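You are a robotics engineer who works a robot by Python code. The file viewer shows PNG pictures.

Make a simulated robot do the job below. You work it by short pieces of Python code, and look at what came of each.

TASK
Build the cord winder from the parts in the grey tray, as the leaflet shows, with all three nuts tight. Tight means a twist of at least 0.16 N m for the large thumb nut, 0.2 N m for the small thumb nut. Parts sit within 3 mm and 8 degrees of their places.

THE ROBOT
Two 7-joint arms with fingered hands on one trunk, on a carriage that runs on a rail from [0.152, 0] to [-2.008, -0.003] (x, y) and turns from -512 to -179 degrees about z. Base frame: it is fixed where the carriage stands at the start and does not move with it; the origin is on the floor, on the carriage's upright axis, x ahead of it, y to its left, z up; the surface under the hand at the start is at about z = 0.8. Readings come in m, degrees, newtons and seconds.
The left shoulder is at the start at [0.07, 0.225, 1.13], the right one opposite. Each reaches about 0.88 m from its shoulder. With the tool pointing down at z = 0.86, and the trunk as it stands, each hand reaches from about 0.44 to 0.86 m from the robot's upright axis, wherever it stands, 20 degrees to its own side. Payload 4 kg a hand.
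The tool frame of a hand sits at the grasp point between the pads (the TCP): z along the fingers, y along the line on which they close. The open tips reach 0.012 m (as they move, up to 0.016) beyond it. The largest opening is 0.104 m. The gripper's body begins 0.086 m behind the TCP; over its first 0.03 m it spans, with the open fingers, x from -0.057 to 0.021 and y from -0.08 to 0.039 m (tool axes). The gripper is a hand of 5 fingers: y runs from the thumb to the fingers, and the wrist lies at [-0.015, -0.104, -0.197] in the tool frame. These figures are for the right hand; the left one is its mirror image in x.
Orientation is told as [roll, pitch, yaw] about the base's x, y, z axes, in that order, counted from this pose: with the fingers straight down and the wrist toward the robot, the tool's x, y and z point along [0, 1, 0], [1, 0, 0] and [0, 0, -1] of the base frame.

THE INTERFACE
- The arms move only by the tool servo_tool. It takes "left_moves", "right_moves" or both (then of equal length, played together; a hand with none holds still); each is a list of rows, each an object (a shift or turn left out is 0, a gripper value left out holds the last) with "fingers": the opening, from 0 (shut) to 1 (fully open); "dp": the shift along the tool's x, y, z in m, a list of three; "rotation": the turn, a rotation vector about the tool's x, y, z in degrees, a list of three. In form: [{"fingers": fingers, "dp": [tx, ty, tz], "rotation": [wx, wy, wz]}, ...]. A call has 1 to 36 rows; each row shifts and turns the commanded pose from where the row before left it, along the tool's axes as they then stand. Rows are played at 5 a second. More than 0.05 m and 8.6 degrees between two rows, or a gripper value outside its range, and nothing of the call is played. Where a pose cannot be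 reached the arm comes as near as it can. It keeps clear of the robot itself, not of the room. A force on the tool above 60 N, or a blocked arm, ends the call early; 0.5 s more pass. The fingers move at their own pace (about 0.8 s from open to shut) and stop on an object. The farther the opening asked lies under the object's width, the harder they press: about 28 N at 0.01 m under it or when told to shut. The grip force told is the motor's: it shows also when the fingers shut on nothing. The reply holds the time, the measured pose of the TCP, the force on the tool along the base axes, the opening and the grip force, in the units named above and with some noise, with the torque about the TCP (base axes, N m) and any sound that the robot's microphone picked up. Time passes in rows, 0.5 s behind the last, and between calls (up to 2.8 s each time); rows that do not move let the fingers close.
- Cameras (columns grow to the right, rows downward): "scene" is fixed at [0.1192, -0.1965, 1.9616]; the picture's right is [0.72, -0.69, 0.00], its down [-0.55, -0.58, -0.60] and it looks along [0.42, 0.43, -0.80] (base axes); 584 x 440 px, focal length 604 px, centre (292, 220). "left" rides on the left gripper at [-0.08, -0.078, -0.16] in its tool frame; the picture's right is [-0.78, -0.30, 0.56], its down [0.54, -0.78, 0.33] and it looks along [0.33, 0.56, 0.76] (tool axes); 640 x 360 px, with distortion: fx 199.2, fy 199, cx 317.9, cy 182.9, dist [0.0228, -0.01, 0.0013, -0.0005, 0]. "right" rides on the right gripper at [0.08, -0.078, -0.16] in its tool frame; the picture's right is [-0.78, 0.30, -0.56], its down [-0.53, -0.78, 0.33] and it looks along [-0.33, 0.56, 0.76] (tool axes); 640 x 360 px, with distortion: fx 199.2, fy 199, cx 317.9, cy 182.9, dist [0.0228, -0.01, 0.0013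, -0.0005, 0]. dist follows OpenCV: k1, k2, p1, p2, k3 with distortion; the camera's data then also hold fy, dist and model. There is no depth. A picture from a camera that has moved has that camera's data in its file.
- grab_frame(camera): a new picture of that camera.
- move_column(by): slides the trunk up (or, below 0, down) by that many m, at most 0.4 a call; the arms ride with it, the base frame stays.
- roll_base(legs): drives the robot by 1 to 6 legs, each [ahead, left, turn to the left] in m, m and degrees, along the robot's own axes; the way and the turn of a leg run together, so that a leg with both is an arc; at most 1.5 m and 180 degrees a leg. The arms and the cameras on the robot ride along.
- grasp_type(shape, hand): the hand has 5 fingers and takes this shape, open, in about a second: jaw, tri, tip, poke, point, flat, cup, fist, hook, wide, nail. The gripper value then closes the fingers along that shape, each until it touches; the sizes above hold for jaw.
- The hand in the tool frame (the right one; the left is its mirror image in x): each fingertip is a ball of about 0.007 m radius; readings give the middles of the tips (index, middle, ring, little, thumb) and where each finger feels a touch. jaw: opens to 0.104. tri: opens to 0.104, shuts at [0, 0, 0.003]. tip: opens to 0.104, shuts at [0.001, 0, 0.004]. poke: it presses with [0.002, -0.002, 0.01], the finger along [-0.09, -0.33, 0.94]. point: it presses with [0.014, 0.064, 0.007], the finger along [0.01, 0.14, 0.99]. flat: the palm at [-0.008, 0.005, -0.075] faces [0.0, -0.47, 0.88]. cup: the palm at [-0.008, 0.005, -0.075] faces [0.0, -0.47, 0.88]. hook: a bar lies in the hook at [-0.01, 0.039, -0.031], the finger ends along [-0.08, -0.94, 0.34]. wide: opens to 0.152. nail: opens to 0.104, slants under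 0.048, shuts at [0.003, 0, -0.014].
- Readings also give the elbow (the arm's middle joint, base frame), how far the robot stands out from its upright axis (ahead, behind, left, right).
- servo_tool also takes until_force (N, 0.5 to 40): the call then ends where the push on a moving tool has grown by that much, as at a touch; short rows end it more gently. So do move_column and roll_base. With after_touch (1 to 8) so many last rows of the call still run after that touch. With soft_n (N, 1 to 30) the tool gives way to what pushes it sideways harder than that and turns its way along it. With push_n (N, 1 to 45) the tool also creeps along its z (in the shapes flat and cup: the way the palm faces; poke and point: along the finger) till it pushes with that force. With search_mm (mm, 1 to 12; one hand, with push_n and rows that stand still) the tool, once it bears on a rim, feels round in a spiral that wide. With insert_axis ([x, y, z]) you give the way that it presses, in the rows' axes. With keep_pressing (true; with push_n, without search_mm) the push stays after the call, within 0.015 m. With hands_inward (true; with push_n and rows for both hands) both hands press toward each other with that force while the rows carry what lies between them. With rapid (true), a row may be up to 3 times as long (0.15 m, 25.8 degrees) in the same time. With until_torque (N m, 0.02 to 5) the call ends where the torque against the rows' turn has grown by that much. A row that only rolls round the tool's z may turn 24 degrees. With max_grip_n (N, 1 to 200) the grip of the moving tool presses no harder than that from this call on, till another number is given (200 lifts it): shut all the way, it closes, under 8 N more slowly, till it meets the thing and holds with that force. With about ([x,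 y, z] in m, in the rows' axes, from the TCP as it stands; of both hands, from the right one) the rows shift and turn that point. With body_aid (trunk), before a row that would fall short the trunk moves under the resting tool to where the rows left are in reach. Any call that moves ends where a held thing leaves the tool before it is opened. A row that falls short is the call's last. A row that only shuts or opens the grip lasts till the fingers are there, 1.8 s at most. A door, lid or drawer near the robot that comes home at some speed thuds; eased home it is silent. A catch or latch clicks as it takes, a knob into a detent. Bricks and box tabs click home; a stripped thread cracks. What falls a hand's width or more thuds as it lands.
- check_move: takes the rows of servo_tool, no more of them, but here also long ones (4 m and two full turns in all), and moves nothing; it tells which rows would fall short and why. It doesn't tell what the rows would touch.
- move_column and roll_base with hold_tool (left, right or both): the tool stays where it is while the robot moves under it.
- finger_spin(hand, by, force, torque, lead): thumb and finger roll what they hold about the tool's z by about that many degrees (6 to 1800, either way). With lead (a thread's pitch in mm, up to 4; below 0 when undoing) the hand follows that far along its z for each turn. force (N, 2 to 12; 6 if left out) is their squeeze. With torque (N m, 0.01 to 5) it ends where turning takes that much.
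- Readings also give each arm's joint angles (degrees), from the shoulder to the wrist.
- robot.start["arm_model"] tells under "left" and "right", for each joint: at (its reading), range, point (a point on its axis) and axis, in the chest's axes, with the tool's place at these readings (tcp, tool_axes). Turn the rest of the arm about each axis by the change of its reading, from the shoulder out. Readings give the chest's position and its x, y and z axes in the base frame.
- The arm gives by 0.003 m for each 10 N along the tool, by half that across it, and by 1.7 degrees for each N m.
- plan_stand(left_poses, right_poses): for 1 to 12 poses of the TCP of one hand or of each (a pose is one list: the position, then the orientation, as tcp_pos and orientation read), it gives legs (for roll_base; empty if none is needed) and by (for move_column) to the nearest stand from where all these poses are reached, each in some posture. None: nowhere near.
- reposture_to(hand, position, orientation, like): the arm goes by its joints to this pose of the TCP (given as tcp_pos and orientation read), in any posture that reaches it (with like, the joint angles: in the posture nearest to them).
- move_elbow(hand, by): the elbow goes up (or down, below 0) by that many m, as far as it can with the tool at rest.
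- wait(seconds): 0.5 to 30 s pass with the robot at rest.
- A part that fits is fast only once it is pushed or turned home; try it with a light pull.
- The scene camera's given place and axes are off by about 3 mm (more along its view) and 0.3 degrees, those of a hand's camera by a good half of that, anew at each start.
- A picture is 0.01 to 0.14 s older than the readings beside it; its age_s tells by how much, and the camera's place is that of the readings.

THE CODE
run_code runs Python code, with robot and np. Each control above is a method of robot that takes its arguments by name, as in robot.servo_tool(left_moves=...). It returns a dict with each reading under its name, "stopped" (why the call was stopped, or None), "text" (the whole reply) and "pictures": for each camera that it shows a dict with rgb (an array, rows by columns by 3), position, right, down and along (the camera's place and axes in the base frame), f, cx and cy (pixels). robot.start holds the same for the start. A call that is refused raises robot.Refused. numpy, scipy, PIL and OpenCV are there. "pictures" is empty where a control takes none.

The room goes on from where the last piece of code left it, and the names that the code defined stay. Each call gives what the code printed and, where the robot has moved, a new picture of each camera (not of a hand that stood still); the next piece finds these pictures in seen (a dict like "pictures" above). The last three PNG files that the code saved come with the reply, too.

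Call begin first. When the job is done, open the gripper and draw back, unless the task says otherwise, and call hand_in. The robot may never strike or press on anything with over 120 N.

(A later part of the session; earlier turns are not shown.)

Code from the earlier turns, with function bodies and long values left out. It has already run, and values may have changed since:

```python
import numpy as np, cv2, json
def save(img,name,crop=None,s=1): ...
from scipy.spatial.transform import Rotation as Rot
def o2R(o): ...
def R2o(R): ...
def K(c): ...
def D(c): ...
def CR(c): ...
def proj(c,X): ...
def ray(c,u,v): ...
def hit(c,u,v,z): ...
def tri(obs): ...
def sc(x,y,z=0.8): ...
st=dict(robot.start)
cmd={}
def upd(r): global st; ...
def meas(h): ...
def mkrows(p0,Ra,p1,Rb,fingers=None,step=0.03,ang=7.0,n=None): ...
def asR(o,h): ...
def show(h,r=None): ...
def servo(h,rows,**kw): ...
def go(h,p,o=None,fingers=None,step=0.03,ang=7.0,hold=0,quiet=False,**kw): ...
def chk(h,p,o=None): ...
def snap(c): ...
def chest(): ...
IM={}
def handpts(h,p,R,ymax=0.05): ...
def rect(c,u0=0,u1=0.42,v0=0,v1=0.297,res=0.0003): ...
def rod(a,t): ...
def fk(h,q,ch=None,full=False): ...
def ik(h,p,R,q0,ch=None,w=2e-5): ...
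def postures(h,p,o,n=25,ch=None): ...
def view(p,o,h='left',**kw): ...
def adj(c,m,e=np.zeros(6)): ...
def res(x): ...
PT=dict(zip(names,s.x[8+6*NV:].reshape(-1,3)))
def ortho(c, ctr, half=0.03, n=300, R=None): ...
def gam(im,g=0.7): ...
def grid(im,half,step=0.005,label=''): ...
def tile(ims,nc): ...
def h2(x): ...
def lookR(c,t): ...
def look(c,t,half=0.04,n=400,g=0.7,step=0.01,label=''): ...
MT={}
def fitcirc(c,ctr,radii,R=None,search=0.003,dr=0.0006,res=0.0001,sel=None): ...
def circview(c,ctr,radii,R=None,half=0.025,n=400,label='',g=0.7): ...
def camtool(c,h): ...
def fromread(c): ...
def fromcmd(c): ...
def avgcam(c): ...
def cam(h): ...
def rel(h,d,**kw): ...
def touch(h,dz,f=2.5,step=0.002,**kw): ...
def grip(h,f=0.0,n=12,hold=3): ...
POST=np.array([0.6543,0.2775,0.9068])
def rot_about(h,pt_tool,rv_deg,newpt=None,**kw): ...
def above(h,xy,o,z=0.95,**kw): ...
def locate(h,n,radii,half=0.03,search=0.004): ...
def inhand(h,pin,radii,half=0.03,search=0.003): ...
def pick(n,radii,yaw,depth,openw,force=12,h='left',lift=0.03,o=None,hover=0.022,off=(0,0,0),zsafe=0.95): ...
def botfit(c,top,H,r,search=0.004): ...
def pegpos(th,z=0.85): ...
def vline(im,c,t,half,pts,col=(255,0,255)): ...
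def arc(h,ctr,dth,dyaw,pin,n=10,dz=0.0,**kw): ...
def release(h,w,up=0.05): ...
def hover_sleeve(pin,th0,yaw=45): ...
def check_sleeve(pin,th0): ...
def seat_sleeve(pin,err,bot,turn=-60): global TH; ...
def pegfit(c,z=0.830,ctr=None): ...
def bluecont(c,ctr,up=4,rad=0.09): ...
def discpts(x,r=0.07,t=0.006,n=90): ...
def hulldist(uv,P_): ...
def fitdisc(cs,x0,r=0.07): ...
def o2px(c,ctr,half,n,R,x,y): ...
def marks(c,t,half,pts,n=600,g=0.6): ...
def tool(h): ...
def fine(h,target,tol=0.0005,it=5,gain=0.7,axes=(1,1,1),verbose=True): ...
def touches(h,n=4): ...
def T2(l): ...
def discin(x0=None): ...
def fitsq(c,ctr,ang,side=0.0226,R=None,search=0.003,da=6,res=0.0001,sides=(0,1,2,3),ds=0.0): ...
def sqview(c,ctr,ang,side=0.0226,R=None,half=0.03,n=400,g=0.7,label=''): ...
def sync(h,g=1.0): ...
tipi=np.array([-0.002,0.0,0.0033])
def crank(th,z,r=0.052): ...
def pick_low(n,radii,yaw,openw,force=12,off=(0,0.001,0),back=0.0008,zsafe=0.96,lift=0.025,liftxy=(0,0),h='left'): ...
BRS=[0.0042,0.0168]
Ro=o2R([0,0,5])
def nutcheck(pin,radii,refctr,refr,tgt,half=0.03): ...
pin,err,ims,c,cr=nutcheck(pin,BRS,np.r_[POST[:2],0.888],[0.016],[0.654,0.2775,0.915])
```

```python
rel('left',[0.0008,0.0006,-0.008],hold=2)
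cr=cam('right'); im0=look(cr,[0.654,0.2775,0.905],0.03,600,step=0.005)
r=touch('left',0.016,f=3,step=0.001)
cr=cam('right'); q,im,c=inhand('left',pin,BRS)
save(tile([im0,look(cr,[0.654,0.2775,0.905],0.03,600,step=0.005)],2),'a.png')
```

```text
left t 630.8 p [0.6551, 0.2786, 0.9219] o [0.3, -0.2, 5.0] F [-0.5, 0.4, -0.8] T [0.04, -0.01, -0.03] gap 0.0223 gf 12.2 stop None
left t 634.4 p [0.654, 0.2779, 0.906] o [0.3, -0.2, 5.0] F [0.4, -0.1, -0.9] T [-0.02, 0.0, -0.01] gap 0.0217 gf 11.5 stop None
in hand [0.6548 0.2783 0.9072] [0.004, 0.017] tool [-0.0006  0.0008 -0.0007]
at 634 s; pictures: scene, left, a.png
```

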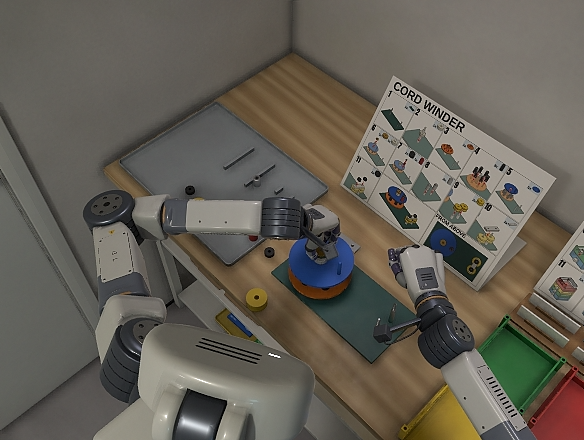

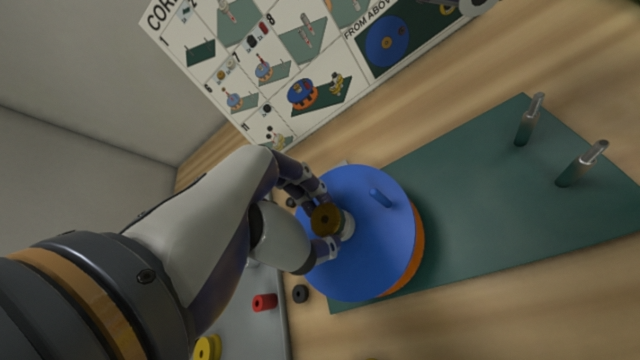

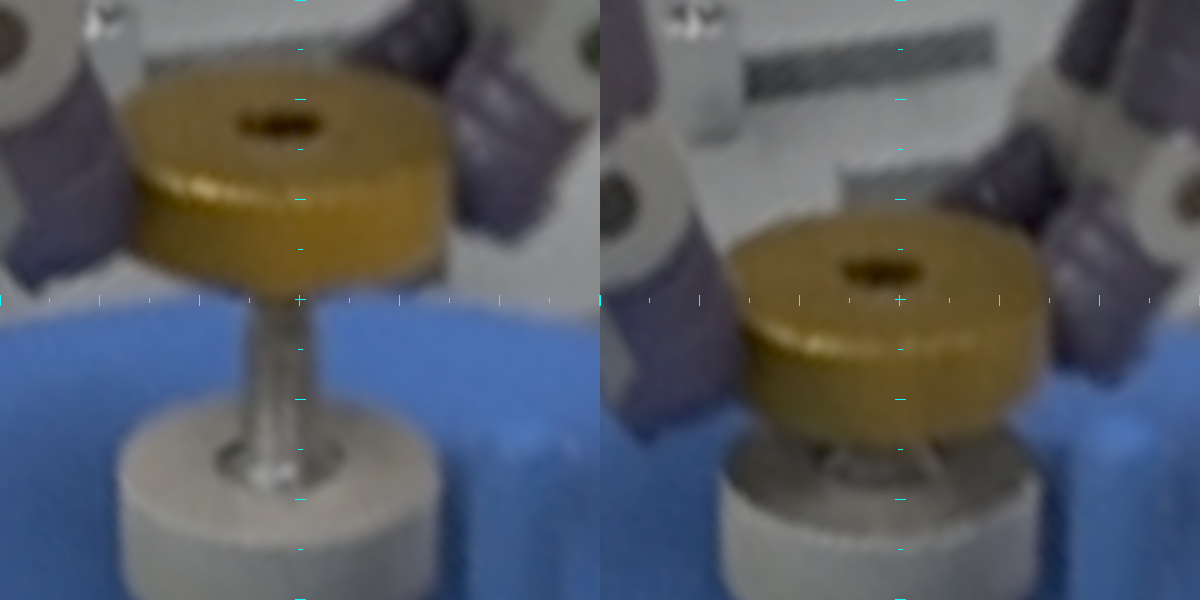

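```python
r=touch('left',0.010,f=3,step=0.001); print(r['text'])
cr=cam('right'); q,im,c=inhand('left',pin,BRS)
save(look(cr,[0.654,0.2775,0.90],0.03,700,step=0.005),'a.png')
```

```text
left t 635.0 p [0.6555, 0.2795, 0.9052] o [0.3, -0.2, 5.0] F [-0.1, 1.0, -2.4] T [0.01, -0.01, 0.02] gap 0.0217 gf 12.3 stop stopped in row 1 (left hand): the force on the tool changed by as much as was asked; the commanded pose now lies on the row's line, as far along as the tool got
time_s: 635.0
left_tcp_pos: [0.6555, 0.2795, 0.9052]
left_orientation: [0.3, -0.2, 5.0]
left_ft_force: [-0.1, 1.0, -2.4]
left_ft_torque: [0.01, -0.01, 0.02]
left_finger_gap: 0.0217
left_finger_force: 12.3
left_shape: tri
left_fingertips: [[-0.0088, 0.0182, 0.0048], [0.0092, 0.0163, 0.0049], [0.0247, -0.0044, -0.0665], [0.0374, -0.0061, -0.0708], [-0.0001, -0.0219, 0.003]]
left_touch: [[-0.0083, 0.0133, 0.0035], [0.0071, 0.0115, 0.0043], -, -, [-0.0021, -0.0173, 0.0029]]
left_joint angles: [54.6, 65.4, -53.3, 124.6, 48.8, -81.3, 58.1]
left_elbow: [0.345, 0.5272, 1.0446]
right_tcp_pos: [0.72, 0.1285, 0.9653]
right_orientation: [0.0, -45.1, 54.2]
right_ft_force: [0.2, -0.1, 0.6]
right_ft_torque: [-0.02, 0.01, -0.01]
right_finger_gap: 0.0
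right_finger_force: 0.0
right_shape: fist
right_fingertips: [[0.0047, -0.0056, -0.0576], [-0.0102, -0.0071, -0.0582], [-0.0247, -0.0102, -0.0636], [-0.037, -0.0098, -0.0662], [0.0202, 0.018, -0.0191]]
right_joint angles: [65.1, 25.0, -76.1, 102.5, -162.7, 24.1, -128.6]
right_elbow: [0.5021, -0.3515, 0.9933]
left joints allow a turn about the tool's z of: [220.0, -110.0]
trunk travel left (down, up): [-0.621, 0.319]
robot x, y, heading: [0.1384, 0.0023, 0.1]
stands out: [0.614, 2.369, 0.604, 0.417]
chest position: [0.1412, 0.0003, 1.125]
chest axes: [[1.0, -0.0042, -0.0003], [0.0042, 1.0, -0.0004], [0.0003, 0.0004, 1.0]]
stopped in row 1 (left hand): the force on the tool changed by as much as was asked; the commanded pose now lies on the row's line, as far along as the tool got
in hand [0.656  0.2799 0.9067] [0.0038, 0.0162] tool [-0.0002  0.0009 -0.0007]
at 635 s; pictures: scene, a.png
```

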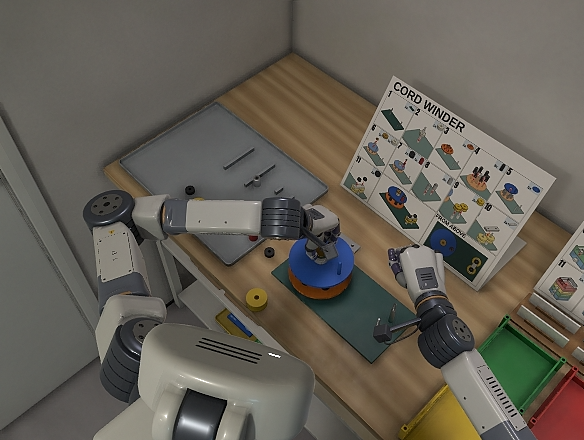

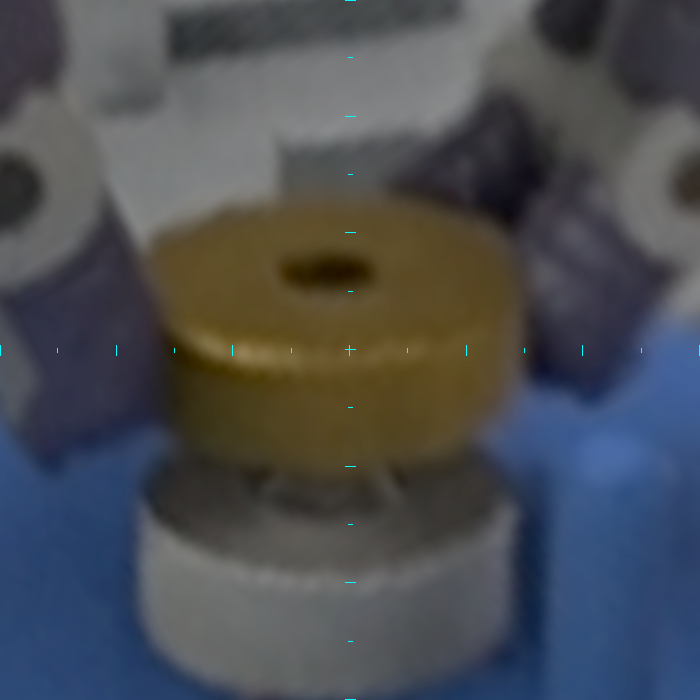

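```python
NC=[cam('right')]
r=servo('left',[{'rotation':[0,0,8]}]*11+[{}],push_n=2,until_torque=0.12,about=[-0.0003,0.0008,0]); show('left'); print(r['text'].split('\n')[-1]); cmd['left']=meas('left')
NC.append(cam('right')); print(st['left_joint angles'])
r=upd(robot.wait(seconds=1)); show('left')
save(tile([look(x,[0.654,0.2775,0.90],0.03,600,step=0.005) for x in NC],2),'a.png')
```

```text
left t 637.6 p [0.6573, 0.2771, 0.9058] o [0.6, -0.3, -82.9] F [2.4, -4.9, 0.8] T [-0.04, 0.0, 0.03] gap 0.0212 gf 12.1 stop None
chest axes: [[1.0, -0.0042, -0.0007], [0.0042, 1.0, 0.0009], [0.0007, -0.001, 1.0]]
[56.7, 60.8, -48.9, 95.8, 105.3, -79.8, -54.6]
left t 638.6 p [0.6573, 0.2772, 0.9058] o [0.6, -0.3, -83.0] F [2.3, -5.4, 0.3] T [-0.06, 0.0, 0.04] gap 0.0219 gf 12.1 stop None
at 639 s; pictures: scene, left, a.png
```

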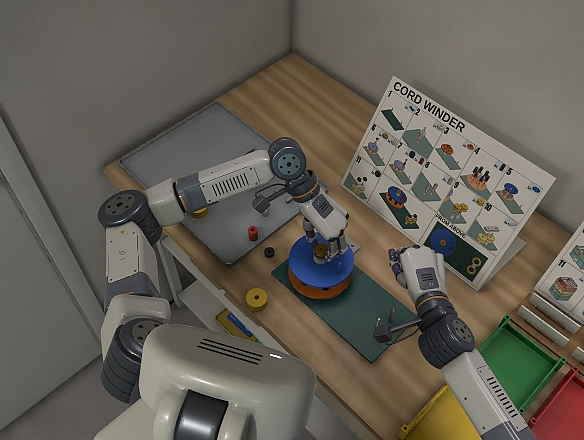

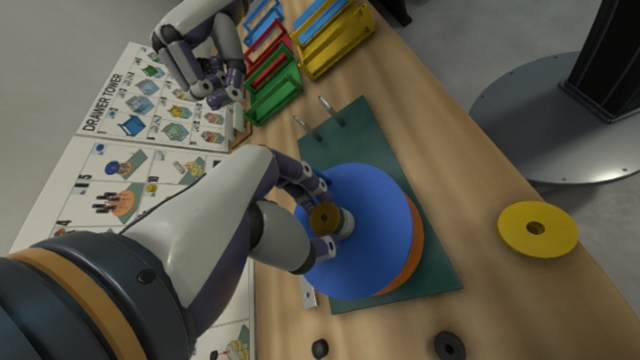

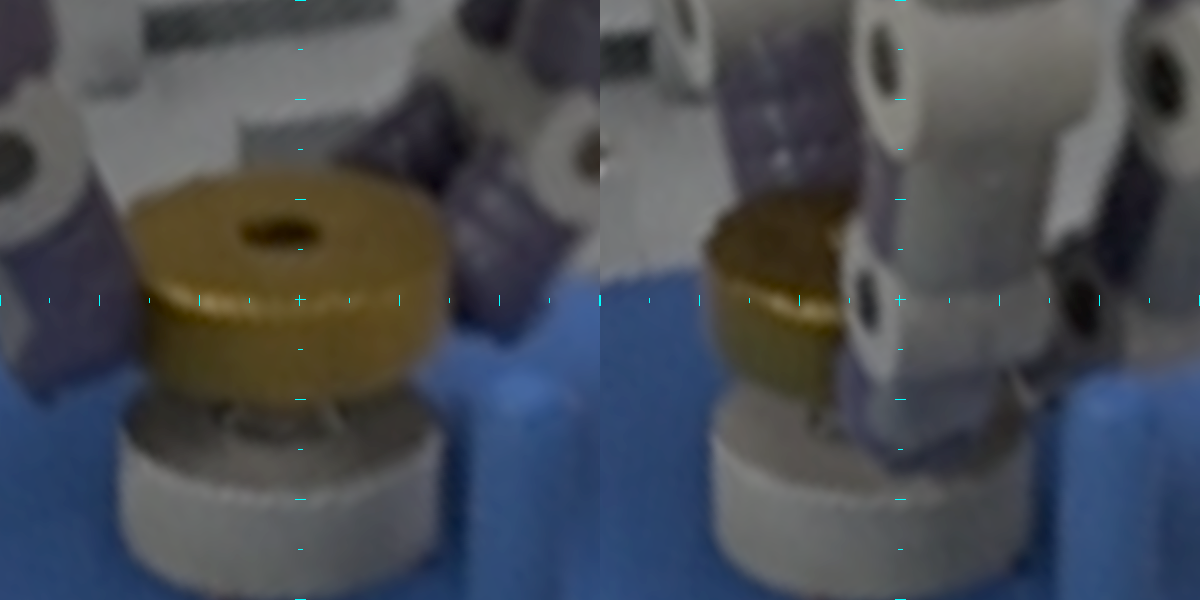

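```python
r=servo('left',[{'fingers':0.44}]+[{}]*2); show('left'); cmd['left']=meas('left')
rel('left',[0,0,0.04],step=0.01,quiet=True)
go('left',[0.6543,0.2775,0.95],[0,0,0],quiet=True)
upd(robot.grasp_type(shape='tip',hand='left'))
go('left',[0.6543,0.2775,0.935],[0,0,0],fingers=0.43,hold=3); sync('left',0.5)
NC.append(cam('right')); c=cam('left'); p_,rr=fitcirc(c,np.r_[POST[:2],0.909],BRS); print(p_,rr,c['tool'][0])
save(tile([circview(c,p_,rr,half=0.04,n=600),look(NC[-1],[0.654,0.2775,0.90],0.03,600,step=0.005)],2),'a.png')
```

```text
left t 641.0 p [0.6575, 0.2766, 0.9058] o [0.6, -0.6, -83.0] F [0.0, -0.3, -0.3] T [0.01, -0.01, 0.01] gap 0.0447 gf 0.0 stop None
left t 647.2 p [0.6521, 0.2804, 0.9342] o [1.0, 0.3, -0.1] F [1.4, 0.3, -0.8] T [-0.01, -0.01, -0.03] gap 0.0466 gf 0.0 stop None
sync [-2.9  2.6 -1. ]
[0.6541 0.2777 0.909 ] [0.0038, 0.0166] [0.6514 0.2801 0.934 ]
at 647 s; pictures: scene, left, a.png
```

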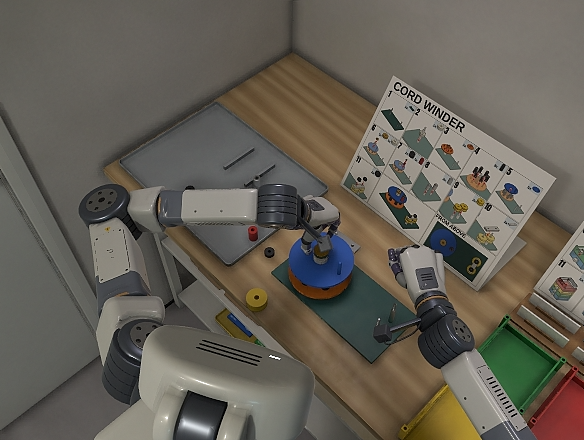

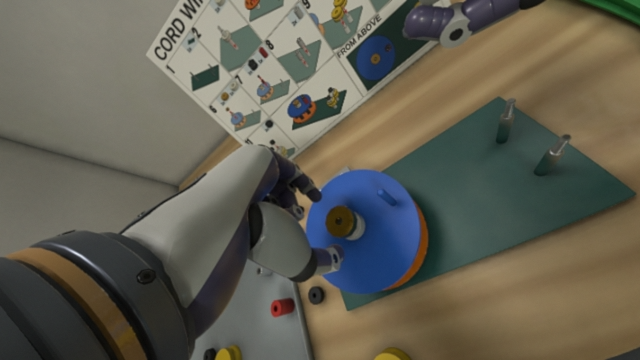

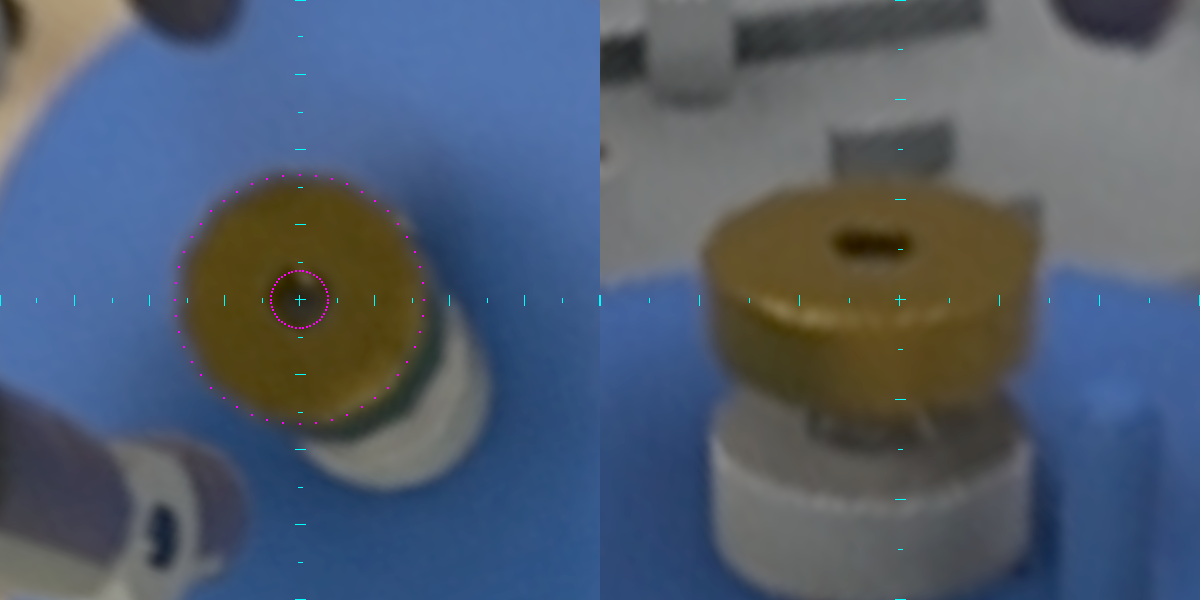

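```python
def centre_on(P0,radii,depth,yaw=0,h='left',it=2):
    Ro=o2R([0,0,yaw]); sync(h,0.7)
    go(h,np.array(P0)+[0,0,0.012],Ro,hold=2,quiet=True,step=0.01)
    for i in range(it):
        c=cam(h); p_,rr=fitcirc(c,P0,radii); e=p_-c['tool'][0]; print('centre err',(e*1000).round(1),R2o(c['tool'][1]).round(1))
        r=rel(h,[0.9*e[0],0.9*e[1],e[2]-depth] if i==0 else [0.8*e[0],0.8*e[1],0],step=0.003,until_force=3,quiet=True)
        servo(h,[{}]*2)
    c=cam(h); p_,rr=fitcirc(c,P0,radii); print('final',((p_-c['tool'][0])@c['tool'][1]*1000).round(1)); return c,p_,rr
def spin(h,**kw):
    r=upd(robot.finger_spin(hand=h,**kw)); cmd[h]=meas(h); show(h,r)
    print([l for l in r['text'].split('\n') if not any(l.startswith(k) for k in('left_','right_','time_s','trunk','robot x','stands','chest'))]); return r
c,p_,rr=centre_on(np.r_[POST[:2],0.909],BRS,0.002)
NC.append(cam('right'))
r=spin('left',by=360,lead=1.25,torque=0.2)
NC.append(cam('right'))
save(tile([look(x,[0.654,0.2775,0.90],0.03,600,step=0.005) for x in NC[-2:]],2),'a.png')
```

```text
sync [-1.5  1.3 -0.5]
centre err [ -0.4  -0.  -10.9] [0.3 0.3 0.4]
centre err [-0.5 -0.9  2.7] [0.4 0.4 0.3]
final [-0.1 -0.2 -2.9]
left t 676.2 p [0.6544, 0.2763, 0.9055] o [0.3, 0.4, 0.3] F [-0.6, 0.0, 0.5] T [-0.01, 0.03, -0.02] gap 0.0387 gf 0.1 stop None
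['fingers rolled: 360.0', 'strokes: 11']
at 676 s; pictures: scene, left, a.png
```

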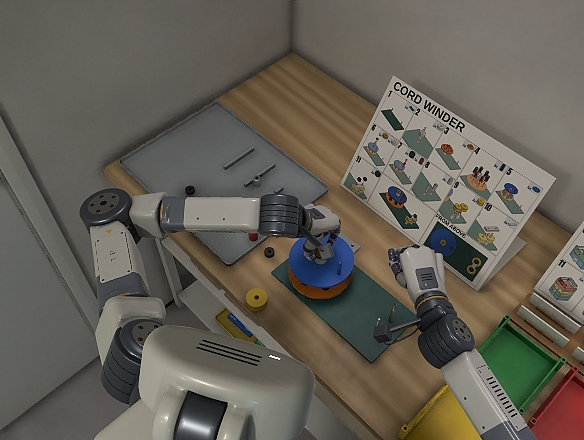

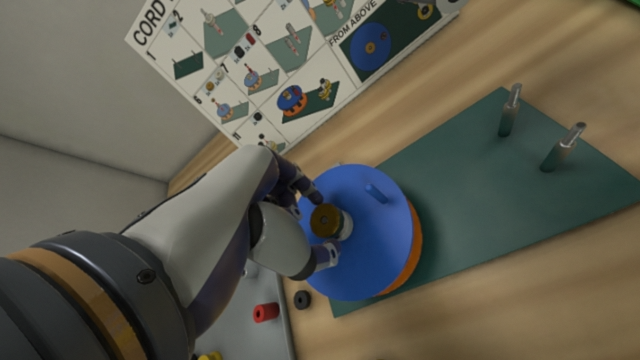

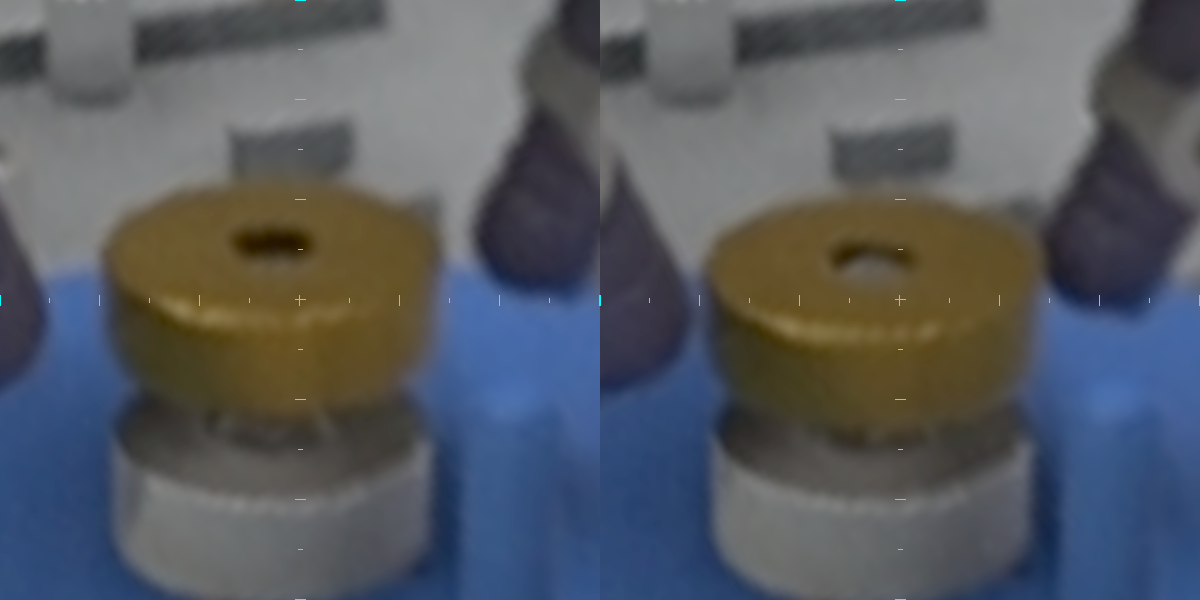

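```python
for i in range(2):
    r=spin('left',by=800,lead=1.35,torque=0.2); NC.append(cam('right'))
    if r['stopped']: break
save(tile([look(x,[0.654,0.2775,0.90],0.03,600,step=0.005) for x in NC[-2:]],2),'a.png')
```

```text
left t 732.9 p [0.6545, 0.2786, 0.9089] o [0.0, 0.4, 0.5] F [0.2, 0.9, 0.3] T [-0.03, -0.01, 0.02] gap 0.0506 gf 0.0 stop the twist at the wrist rose to the torque asked for
['fingers rolled: 793.0', 'strokes: 23', 'stopped: the twist at the wrist rose to the torque asked for']
at 733 s; pictures: scene, left, a.png
```

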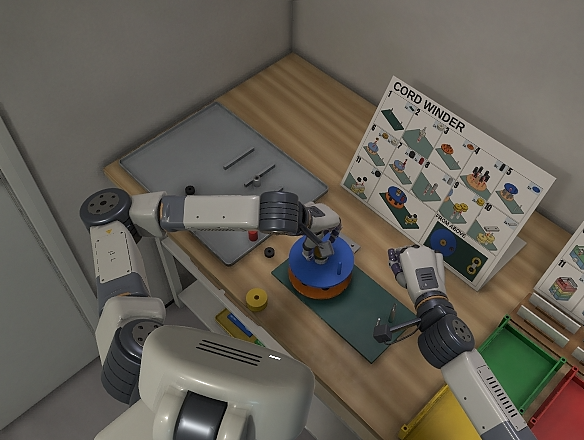

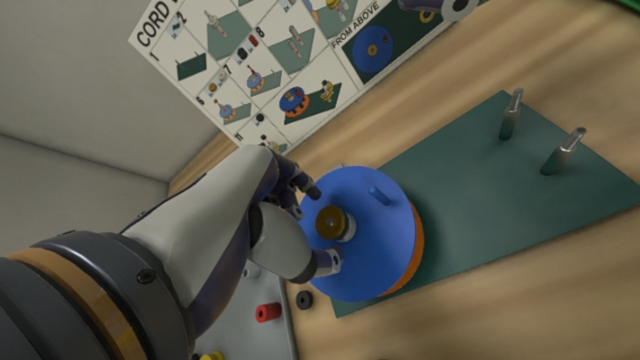

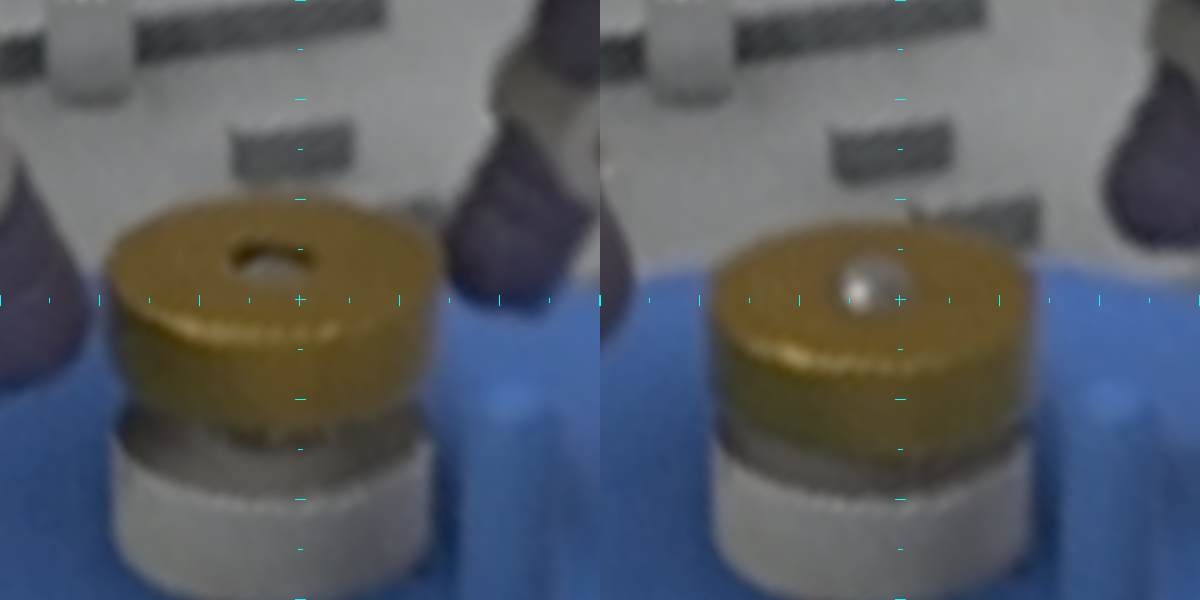

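```python
rel('left',[0,0,0.05],step=0.012,quiet=True)
go('left',[0.66,0.42,0.98],[0,0,0],quiet=True)
def campose(h,cpos,o):
    R=o2R(o); return np.array(cpos)-R@MT[h][0]
for o_,cp_ in (([0,-70,70],[0.58,0.10,0.92]),([10,-75,65],[0.57,0.11,0.915]),([20,-70,60],[0.57,0.11,0.915])):
    p_=campose('right',cp_,o_); R_=o2R(o_); d_=np.r_[POST[:2],0.89]-cp_; cc=dict(cr); cc['position']=np.array(cp_); cc['right'],cc['down'],cc['along']=(R_@MT['right'][1]).T
    print(o_,p_,'uv',proj(cc,[np.r_[POST[:2],0.89]]),'wrist',p_+R_@[-0.015,-0.104,-0.197]); print(chk('right',p_,o_))
save(tile([rect(IM['l2'],0.115,0.19,0.04,0.09,res=0.0001),rect(IM['l2'],0.085,0.16,0.105,0.155,res=0.0001)],1),'a.png')
save(tile([rect(IM['l2'],0.025,0.095,0.145,0.185,res=0.00008),rect(IM['l1'],0.025,0.095,0.145,0.185,res=0.00008)],1),'b.png')
```

```text
[0, -70, 70] [0.7157 0.239  0.9386] uv [[213.2317 229.034 ]] wrist [0.6543 0.0265 0.9082]
every row is in reach
right fingertips at the last pose, as now bent (base frame): [[0.693, 0.188, 0.952], [0.707, 0.181, 0.952], [0.719, 0.171, 0.951], [0.729, 0.163, 0.952], [0.695, 0.234, 0.962]]
[10, -75, 65] [0.6947 0.2568 0.946 ] uv [[238.6031 258.0494]] wrist [0.6496 0.0442 0.895 ]
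every row is in reach
right fingertips at the last pose, as now bent (base frame): [[0.677, 0.203, 0.955], [0.691, 0.198, 0.954], [0.703, 0.188, 0.951], [0.714, 0.181, 0.952], [0.675, 0.248, 0.969]]
[20, -70, 60] [0.6845 0.2675 0.9275] uv [[265.7817 246.2274]] wrist [0.6528 0.0495 0.8913]
every row is in reach
right fingertips at the last pose, as now bent (base frame): [[0.672, 0.213, 0.941], [0.686, 0.209, 0.938], [0.699, 0.2, 0.935], [0.711, 0.194, 0.935], [0.667, 0.258, 0.953]]
at 736 s; pictures: scene, left, a.png, b.png
```

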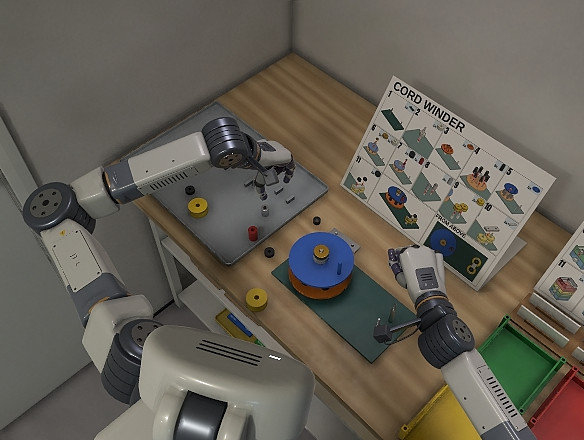

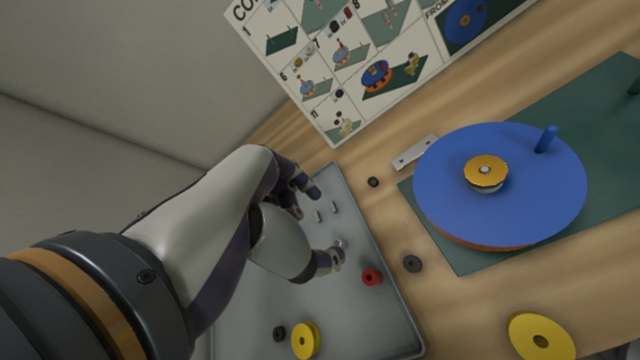

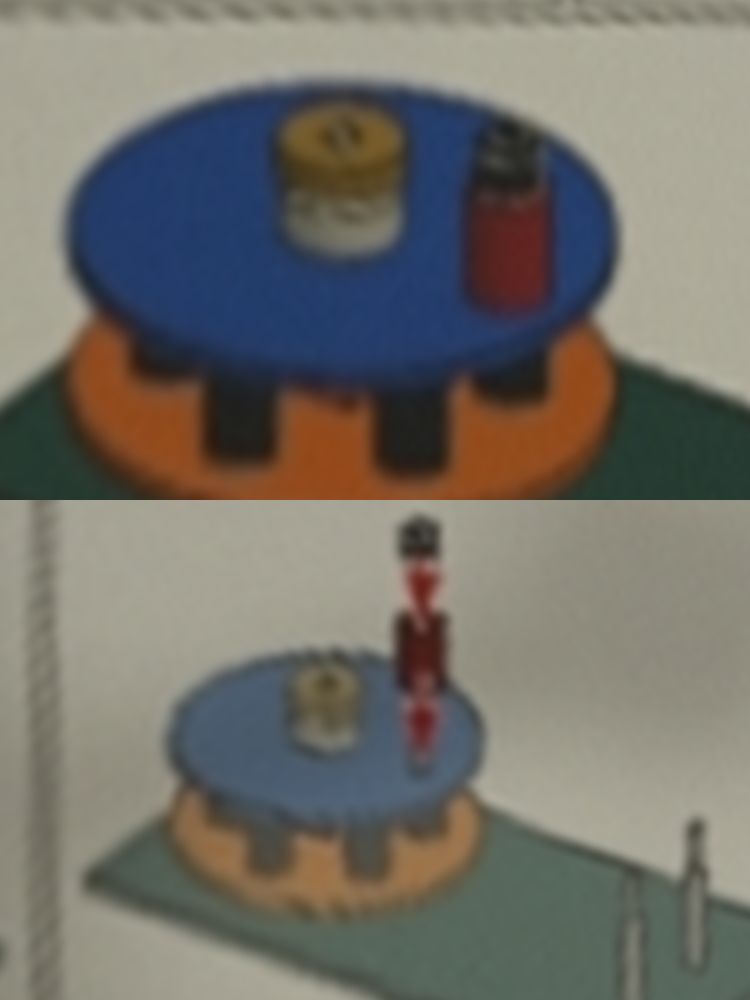

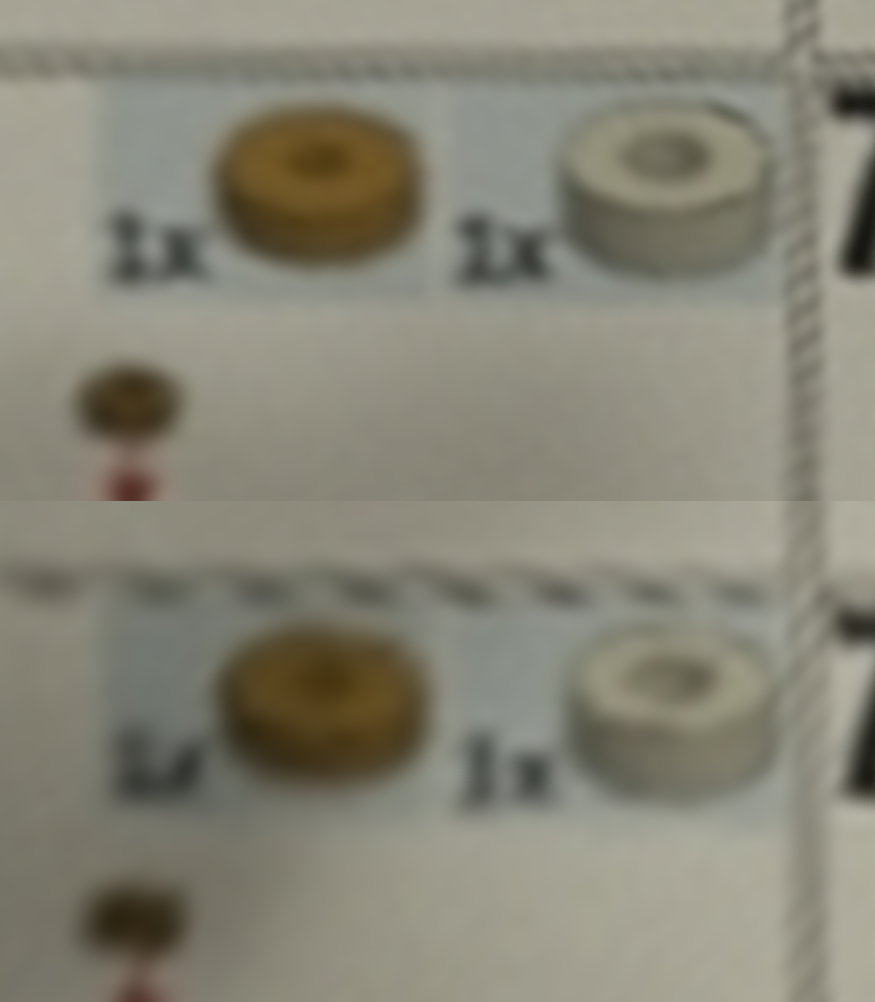

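```python
def meanFT(h,n=3):
    F=[];T=[]
    for i in range(n):
        r=upd(robot.wait(seconds=0.8)); F.append(r[h+'_ft_force']); T.append(r[h+'_ft_torque'])
    return np.mean(F,0),np.mean(T,0)
upd(robot.grasp_type(shape='tri',hand='left'))
go('left',[0.6543,0.2775,0.95],[0,0,15],fingers=0.44,hold=2)
c,p_,rr=centre_on(np.r_[POST[:2],0.9045],BRS,0.002,yaw=15)
F0,T0_=meanFT('left',4); print('zero',F0,T0_)
grip('left',0.0,22); F,T=meanFT('left'); print(F,T)
```

```text
left t 738.5 p [0.6547, 0.2767, 0.9512] o [0.3, -0.1, 14.9] F [-0.4, -0.5, -0.4] T [-0.03, -0.01, -0.01] gap 0.0453 gf 0.1 stop None
sync [ 0.8 -0.6  1.5]
centre err [ -1.   -1.1 -11.9] [ 0.3 -0.1 14.9]
centre err [-0.1 -0.3  2.3] [ 0.3 -0.1 14.9]
final [-0.2 -0.2 -2.2]
zero [ 0.35  -0.175  0.15 ] [ 0.005  -0.0175  0.0075]
left t 747.6 p [0.6536, 0.2784, 0.9012] o [0.2, -0.1, 14.9] F [-1.9, 3.0, 0.4] T [-0.03, 0.02, 0.02] gap 0.0223 gf 22.3 stop None
[[-0.0095, 0.0174, 0.0035], [0.0101, 0.017, 0.004], [0.025, -0.0073, -0.0622], [0.0362, -0.008, -0.0681], [-0.0001, -0.0214, 0.0033]] [('left_touch', [[-0.0078, 0.0141, 0.0041], [0.0075, 0.0136, 0.0039], None, None, [-0.0009, -0.0167, 0.0031]])]
[-1.7     3.0333  0.    ] [ 0.0167  0.0133 -0.0567]
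at 750 s; pictures: scene, left
```

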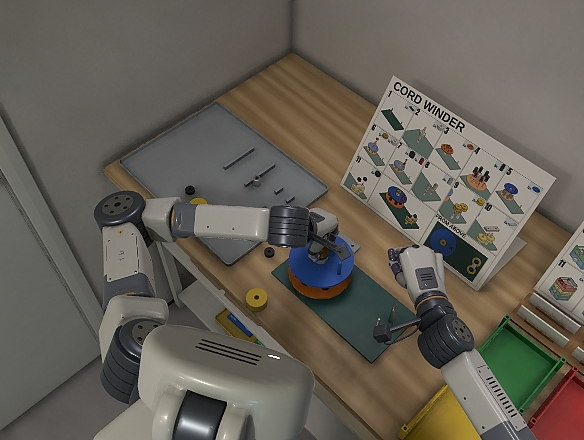

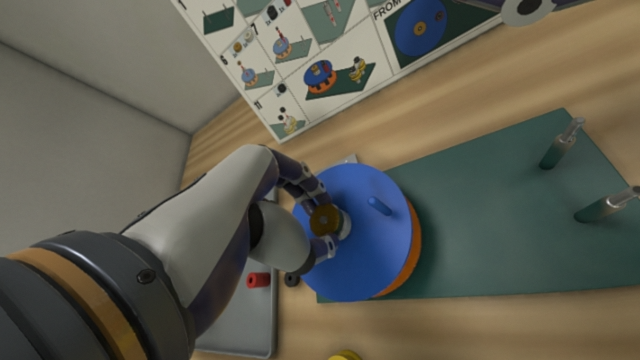

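```python
def ease(h,F,k=0.0002):
    rel(h,[k*F[0],k*F[1],0],quiet=True)
def tighten(h,target,step=4,nmax=20,T0=0.0,ctr=(0,0.0005,0)):
    hist=[]; ang=0
    for i in range(nmax):
        r=servo(h,[{'rotation':[0,0,step]}]+[{}]*4,about=list(ctr)); p0,Ra=cmd[h]; Rb=Ra@Rot.from_euler('z',step,degrees=True).as_matrix(); cmd[h]=(p0+Ra@ctr-Rb@ctr,Rb); ang+=step
        F=np.array(r[h+'_ft_force']); Tz=r[h+'_ft_torque'][2]-T0
        if Tz>target-0.05: F,T=meanFT(h,3); Tz=T[2]-T0
        extra=[l for l in r['text'].split('\n') if 'sound' in l or 'crack' in l or 'click' in l]
        print(ang,'Tz %.3f'%Tz,F.round(1),r[h+'_finger_force'],r['stopped'],extra); hist.append(Tz)
        if Tz>=target or r['stopped'] or extra: break
        if np.linalg.norm(F[:2])>3: ease(h,F)
    return hist
ease('left',F); F,T=meanFT('left',2); print(F,T)
hist=tighten('left',0.26,step=3,nmax=14)
```

```text
[0.45 1.   0.25] [ 0.025 -0.015 -0.08 ]
3 Tz -0.060 [0.7 1.9 0.7] 22.0 None []
6 Tz 0.020 [-0.6  0.8  0.5] 22.0 None []
9 Tz 0.180 [ 1.5  2.6 -0.5] 22.0 None []
12 Tz 0.270 [ 0.5  1.7 -0.1] 22.1 None []
at 760 s; pictures: scene, left
```

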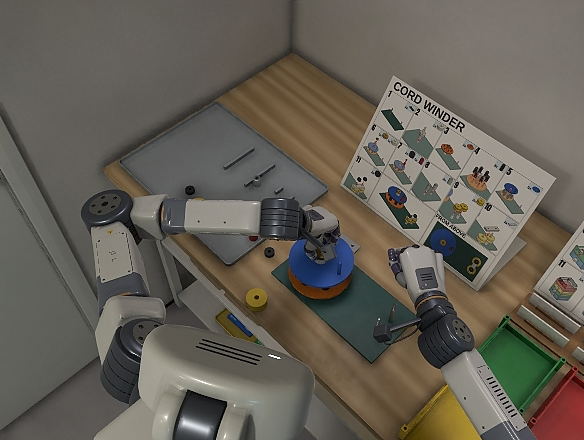

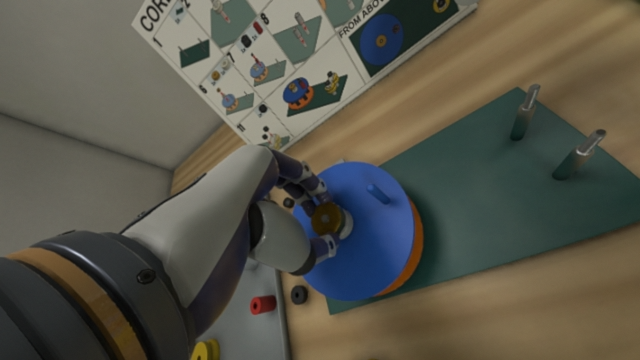

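```python
print(meanFT('left',4))
release('left',0.045,0.05); sync('left',0.7)
im0=look(cam('right'),[0.654,0.2775,0.89],0.05,400)
RED=[0.0044,0.011]
pin,ims=pick('red',RED,20,0.005,0.038,off=(0,0.001,0),force=12); save(tile([im0]+ims,2),'a.png')
```

```text
(array([-0.45 ,  1.325,  0.275]), array([ 0.015 , -0.0225,  0.27  ]))
sync [-0.8  0.5 -1.4]
red seen [0.6153 0.4573 0.8379] [0.0042, 0.0108] shift [-0.6 -0.1  0. ] tool-cmd [1.6 0.2 1.1]
left t 773.4 p [0.6143, 0.4574, 0.8336] o [-0.1, 0.0, 19.7] F [0.1, 0.5, -0.2] T [-0.01, -0.01, 0.0] gap 0.0116 gf 8.7 stop None
[[-0.009, 0.0143, 0.004], [0.0077, 0.0109, 0.0035], [0.0251, -0.0068, -0.0621], [0.0361, -0.0091, -0.0671], [-0.0001, -0.015, 0.0022]] [('left_touch', [[-0.0069, 0.0104, 0.0039], [0.0046, 0.0068, 0.0038], None, None, [0.0003, -0.0093, 0.0032]])]
in hand [0.6161 0.4567 0.8379] [0.0042, 0.0108] tool [-0.001   0.0014 -0.0045]
left t 774.8 p [0.6133, 0.4577, 0.8627] o [-0.1, 0.0, 19.7] F [-0.5, 0.4, -0.5] T [-0.01, -0.02, -0.01] gap 0.0116 gf 8.1 stop None
in hand [0.6151 0.4573 0.8668] [0.0042, 0.0108] tool [-0.001   0.0013 -0.0045]
at 775 s; pictures: scene, left, a.png
```

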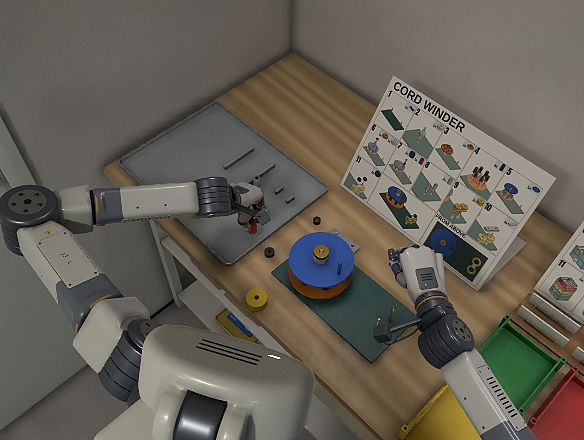

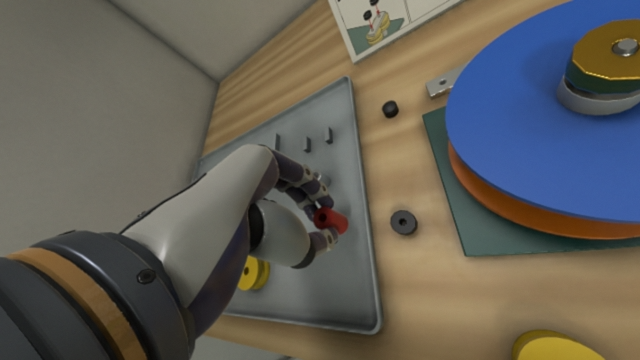

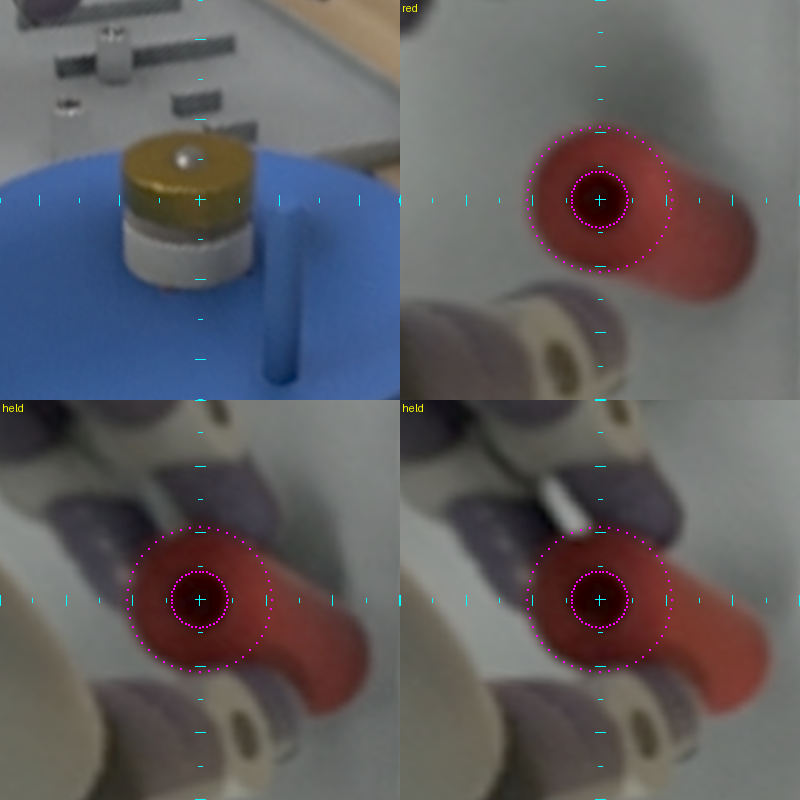

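```python
Ro=o2R([0,0,0])
above('left',[0.65,0.34],Ro,z=0.975); servo('left',[{}]*2); sync('left',0.6)
c=cam('left'); CPn=[c]; bc,rr=fitcirc(c,np.r_[POST[:2],0.9045],BRS); print('nut',bc,rr)
im0=grid(gam(ortho(c,crank(270,0.9155),0.02,400)),0.02); im1=grid(gam(ortho(c,crank(270,0.876),0.02,400)),0.02)
go('left',np.r_[crank(270,0)[:2]-(Ro@pin)[:2],0.975],Ro,quiet=True)
rel('left',[0,0,-0.02],step=0.01,hold=3)
pin,im,c=inhand('left',pin,RED); top=c['tool'][0]+c['tool'][1]@pin; bot=botfit(c,top,0.032,0.011); print(top,bot)
cr=cam('right')
save(tile([im0,im1,circview(c,bot,[0.011],half=0.04),look(cr,crank(270,0.925),0.04,400,step=0.005)],2),'a.png',s=1.4)
```

```text
sync [ 2.1 -0.4  0.2]
nut [0.6547 0.2771 0.9045] [0.0038, 0.0164]
left t 780.7 p [0.6527, 0.2272, 0.9554] o [0.0, 0.2, -0.1] F [-0.3, -0.3, 0.4] T [-0.01, 0.02, 0.0] gap 0.012 gf 8.5 stop None
in hand [0.6545 0.2269 0.9602] [0.0042, 0.0106] tool [-0.0001  0.0016 -0.0045]
[0.6545 0.2269 0.9602] [0.6544 0.2266 0.9282]
at 781 s; pictures: scene, left, a.png
```

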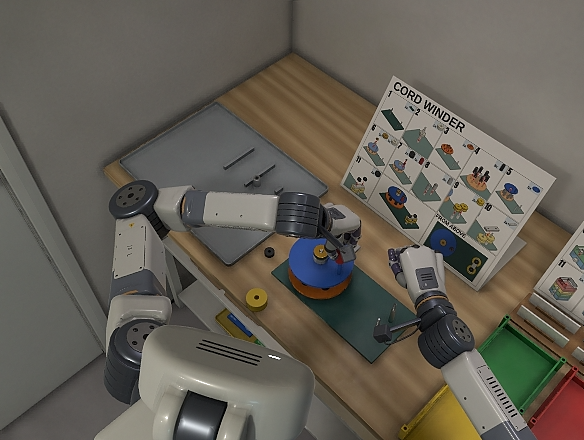

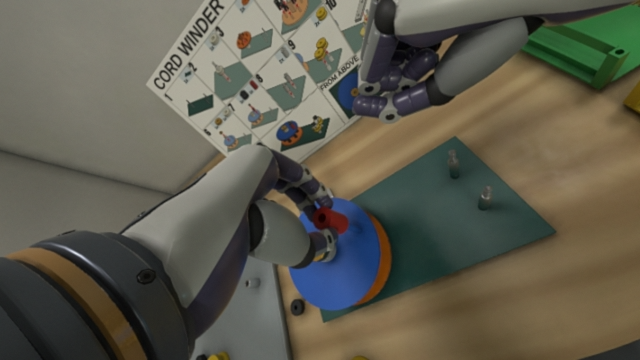

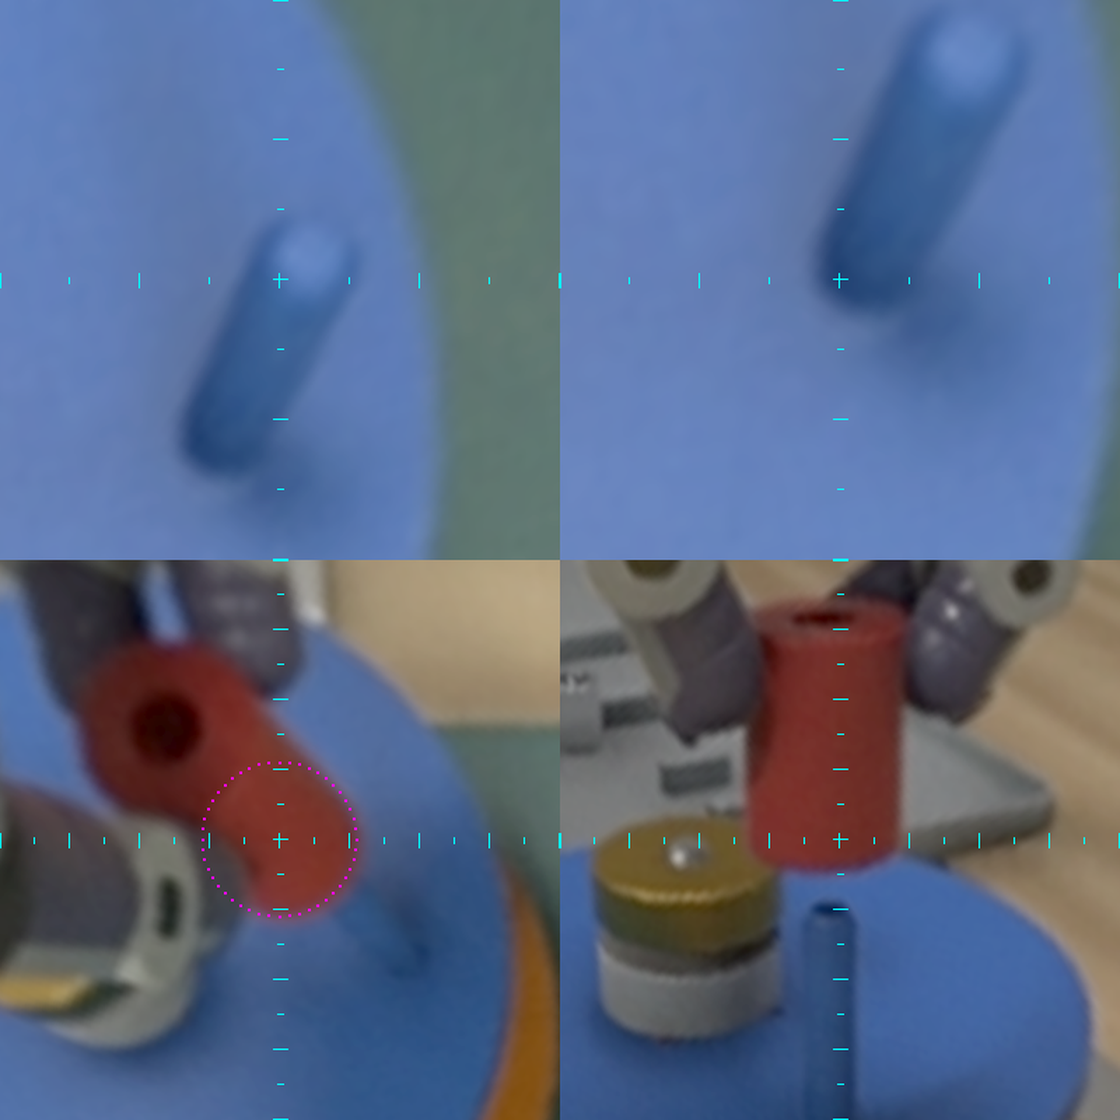

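```python
rel('left',[0.0007,-0.0009,-0.006],quiet=True)
r=touch('left',0.052,f=4,step=0.002)
q,im,c=inhand('left',pin,RED); cr=cam('right')
save(tile([im,look(cr,crank(270,0.90),0.04,400,step=0.005)],2),'a.png',s=1.4)
```

```text
left t 787.1 p [0.6533, 0.227, 0.9011] o [0.1, 0.1, -0.1] F [0.5, 1.5, -0.6] T [0.06, -0.04, -0.01] gap 0.0101 gf 12.1 stop stopped in row 26 (left hand): the force on the tool changed by as much as was asked; the commanded pose now lies on the row's line, as far along as the tool got
in hand [0.6564 0.2251 0.9061] [0.004, 0.0104] tool [-0.0015  0.0035 -0.0045]
at 787 s; pictures: scene, left, a.png
```

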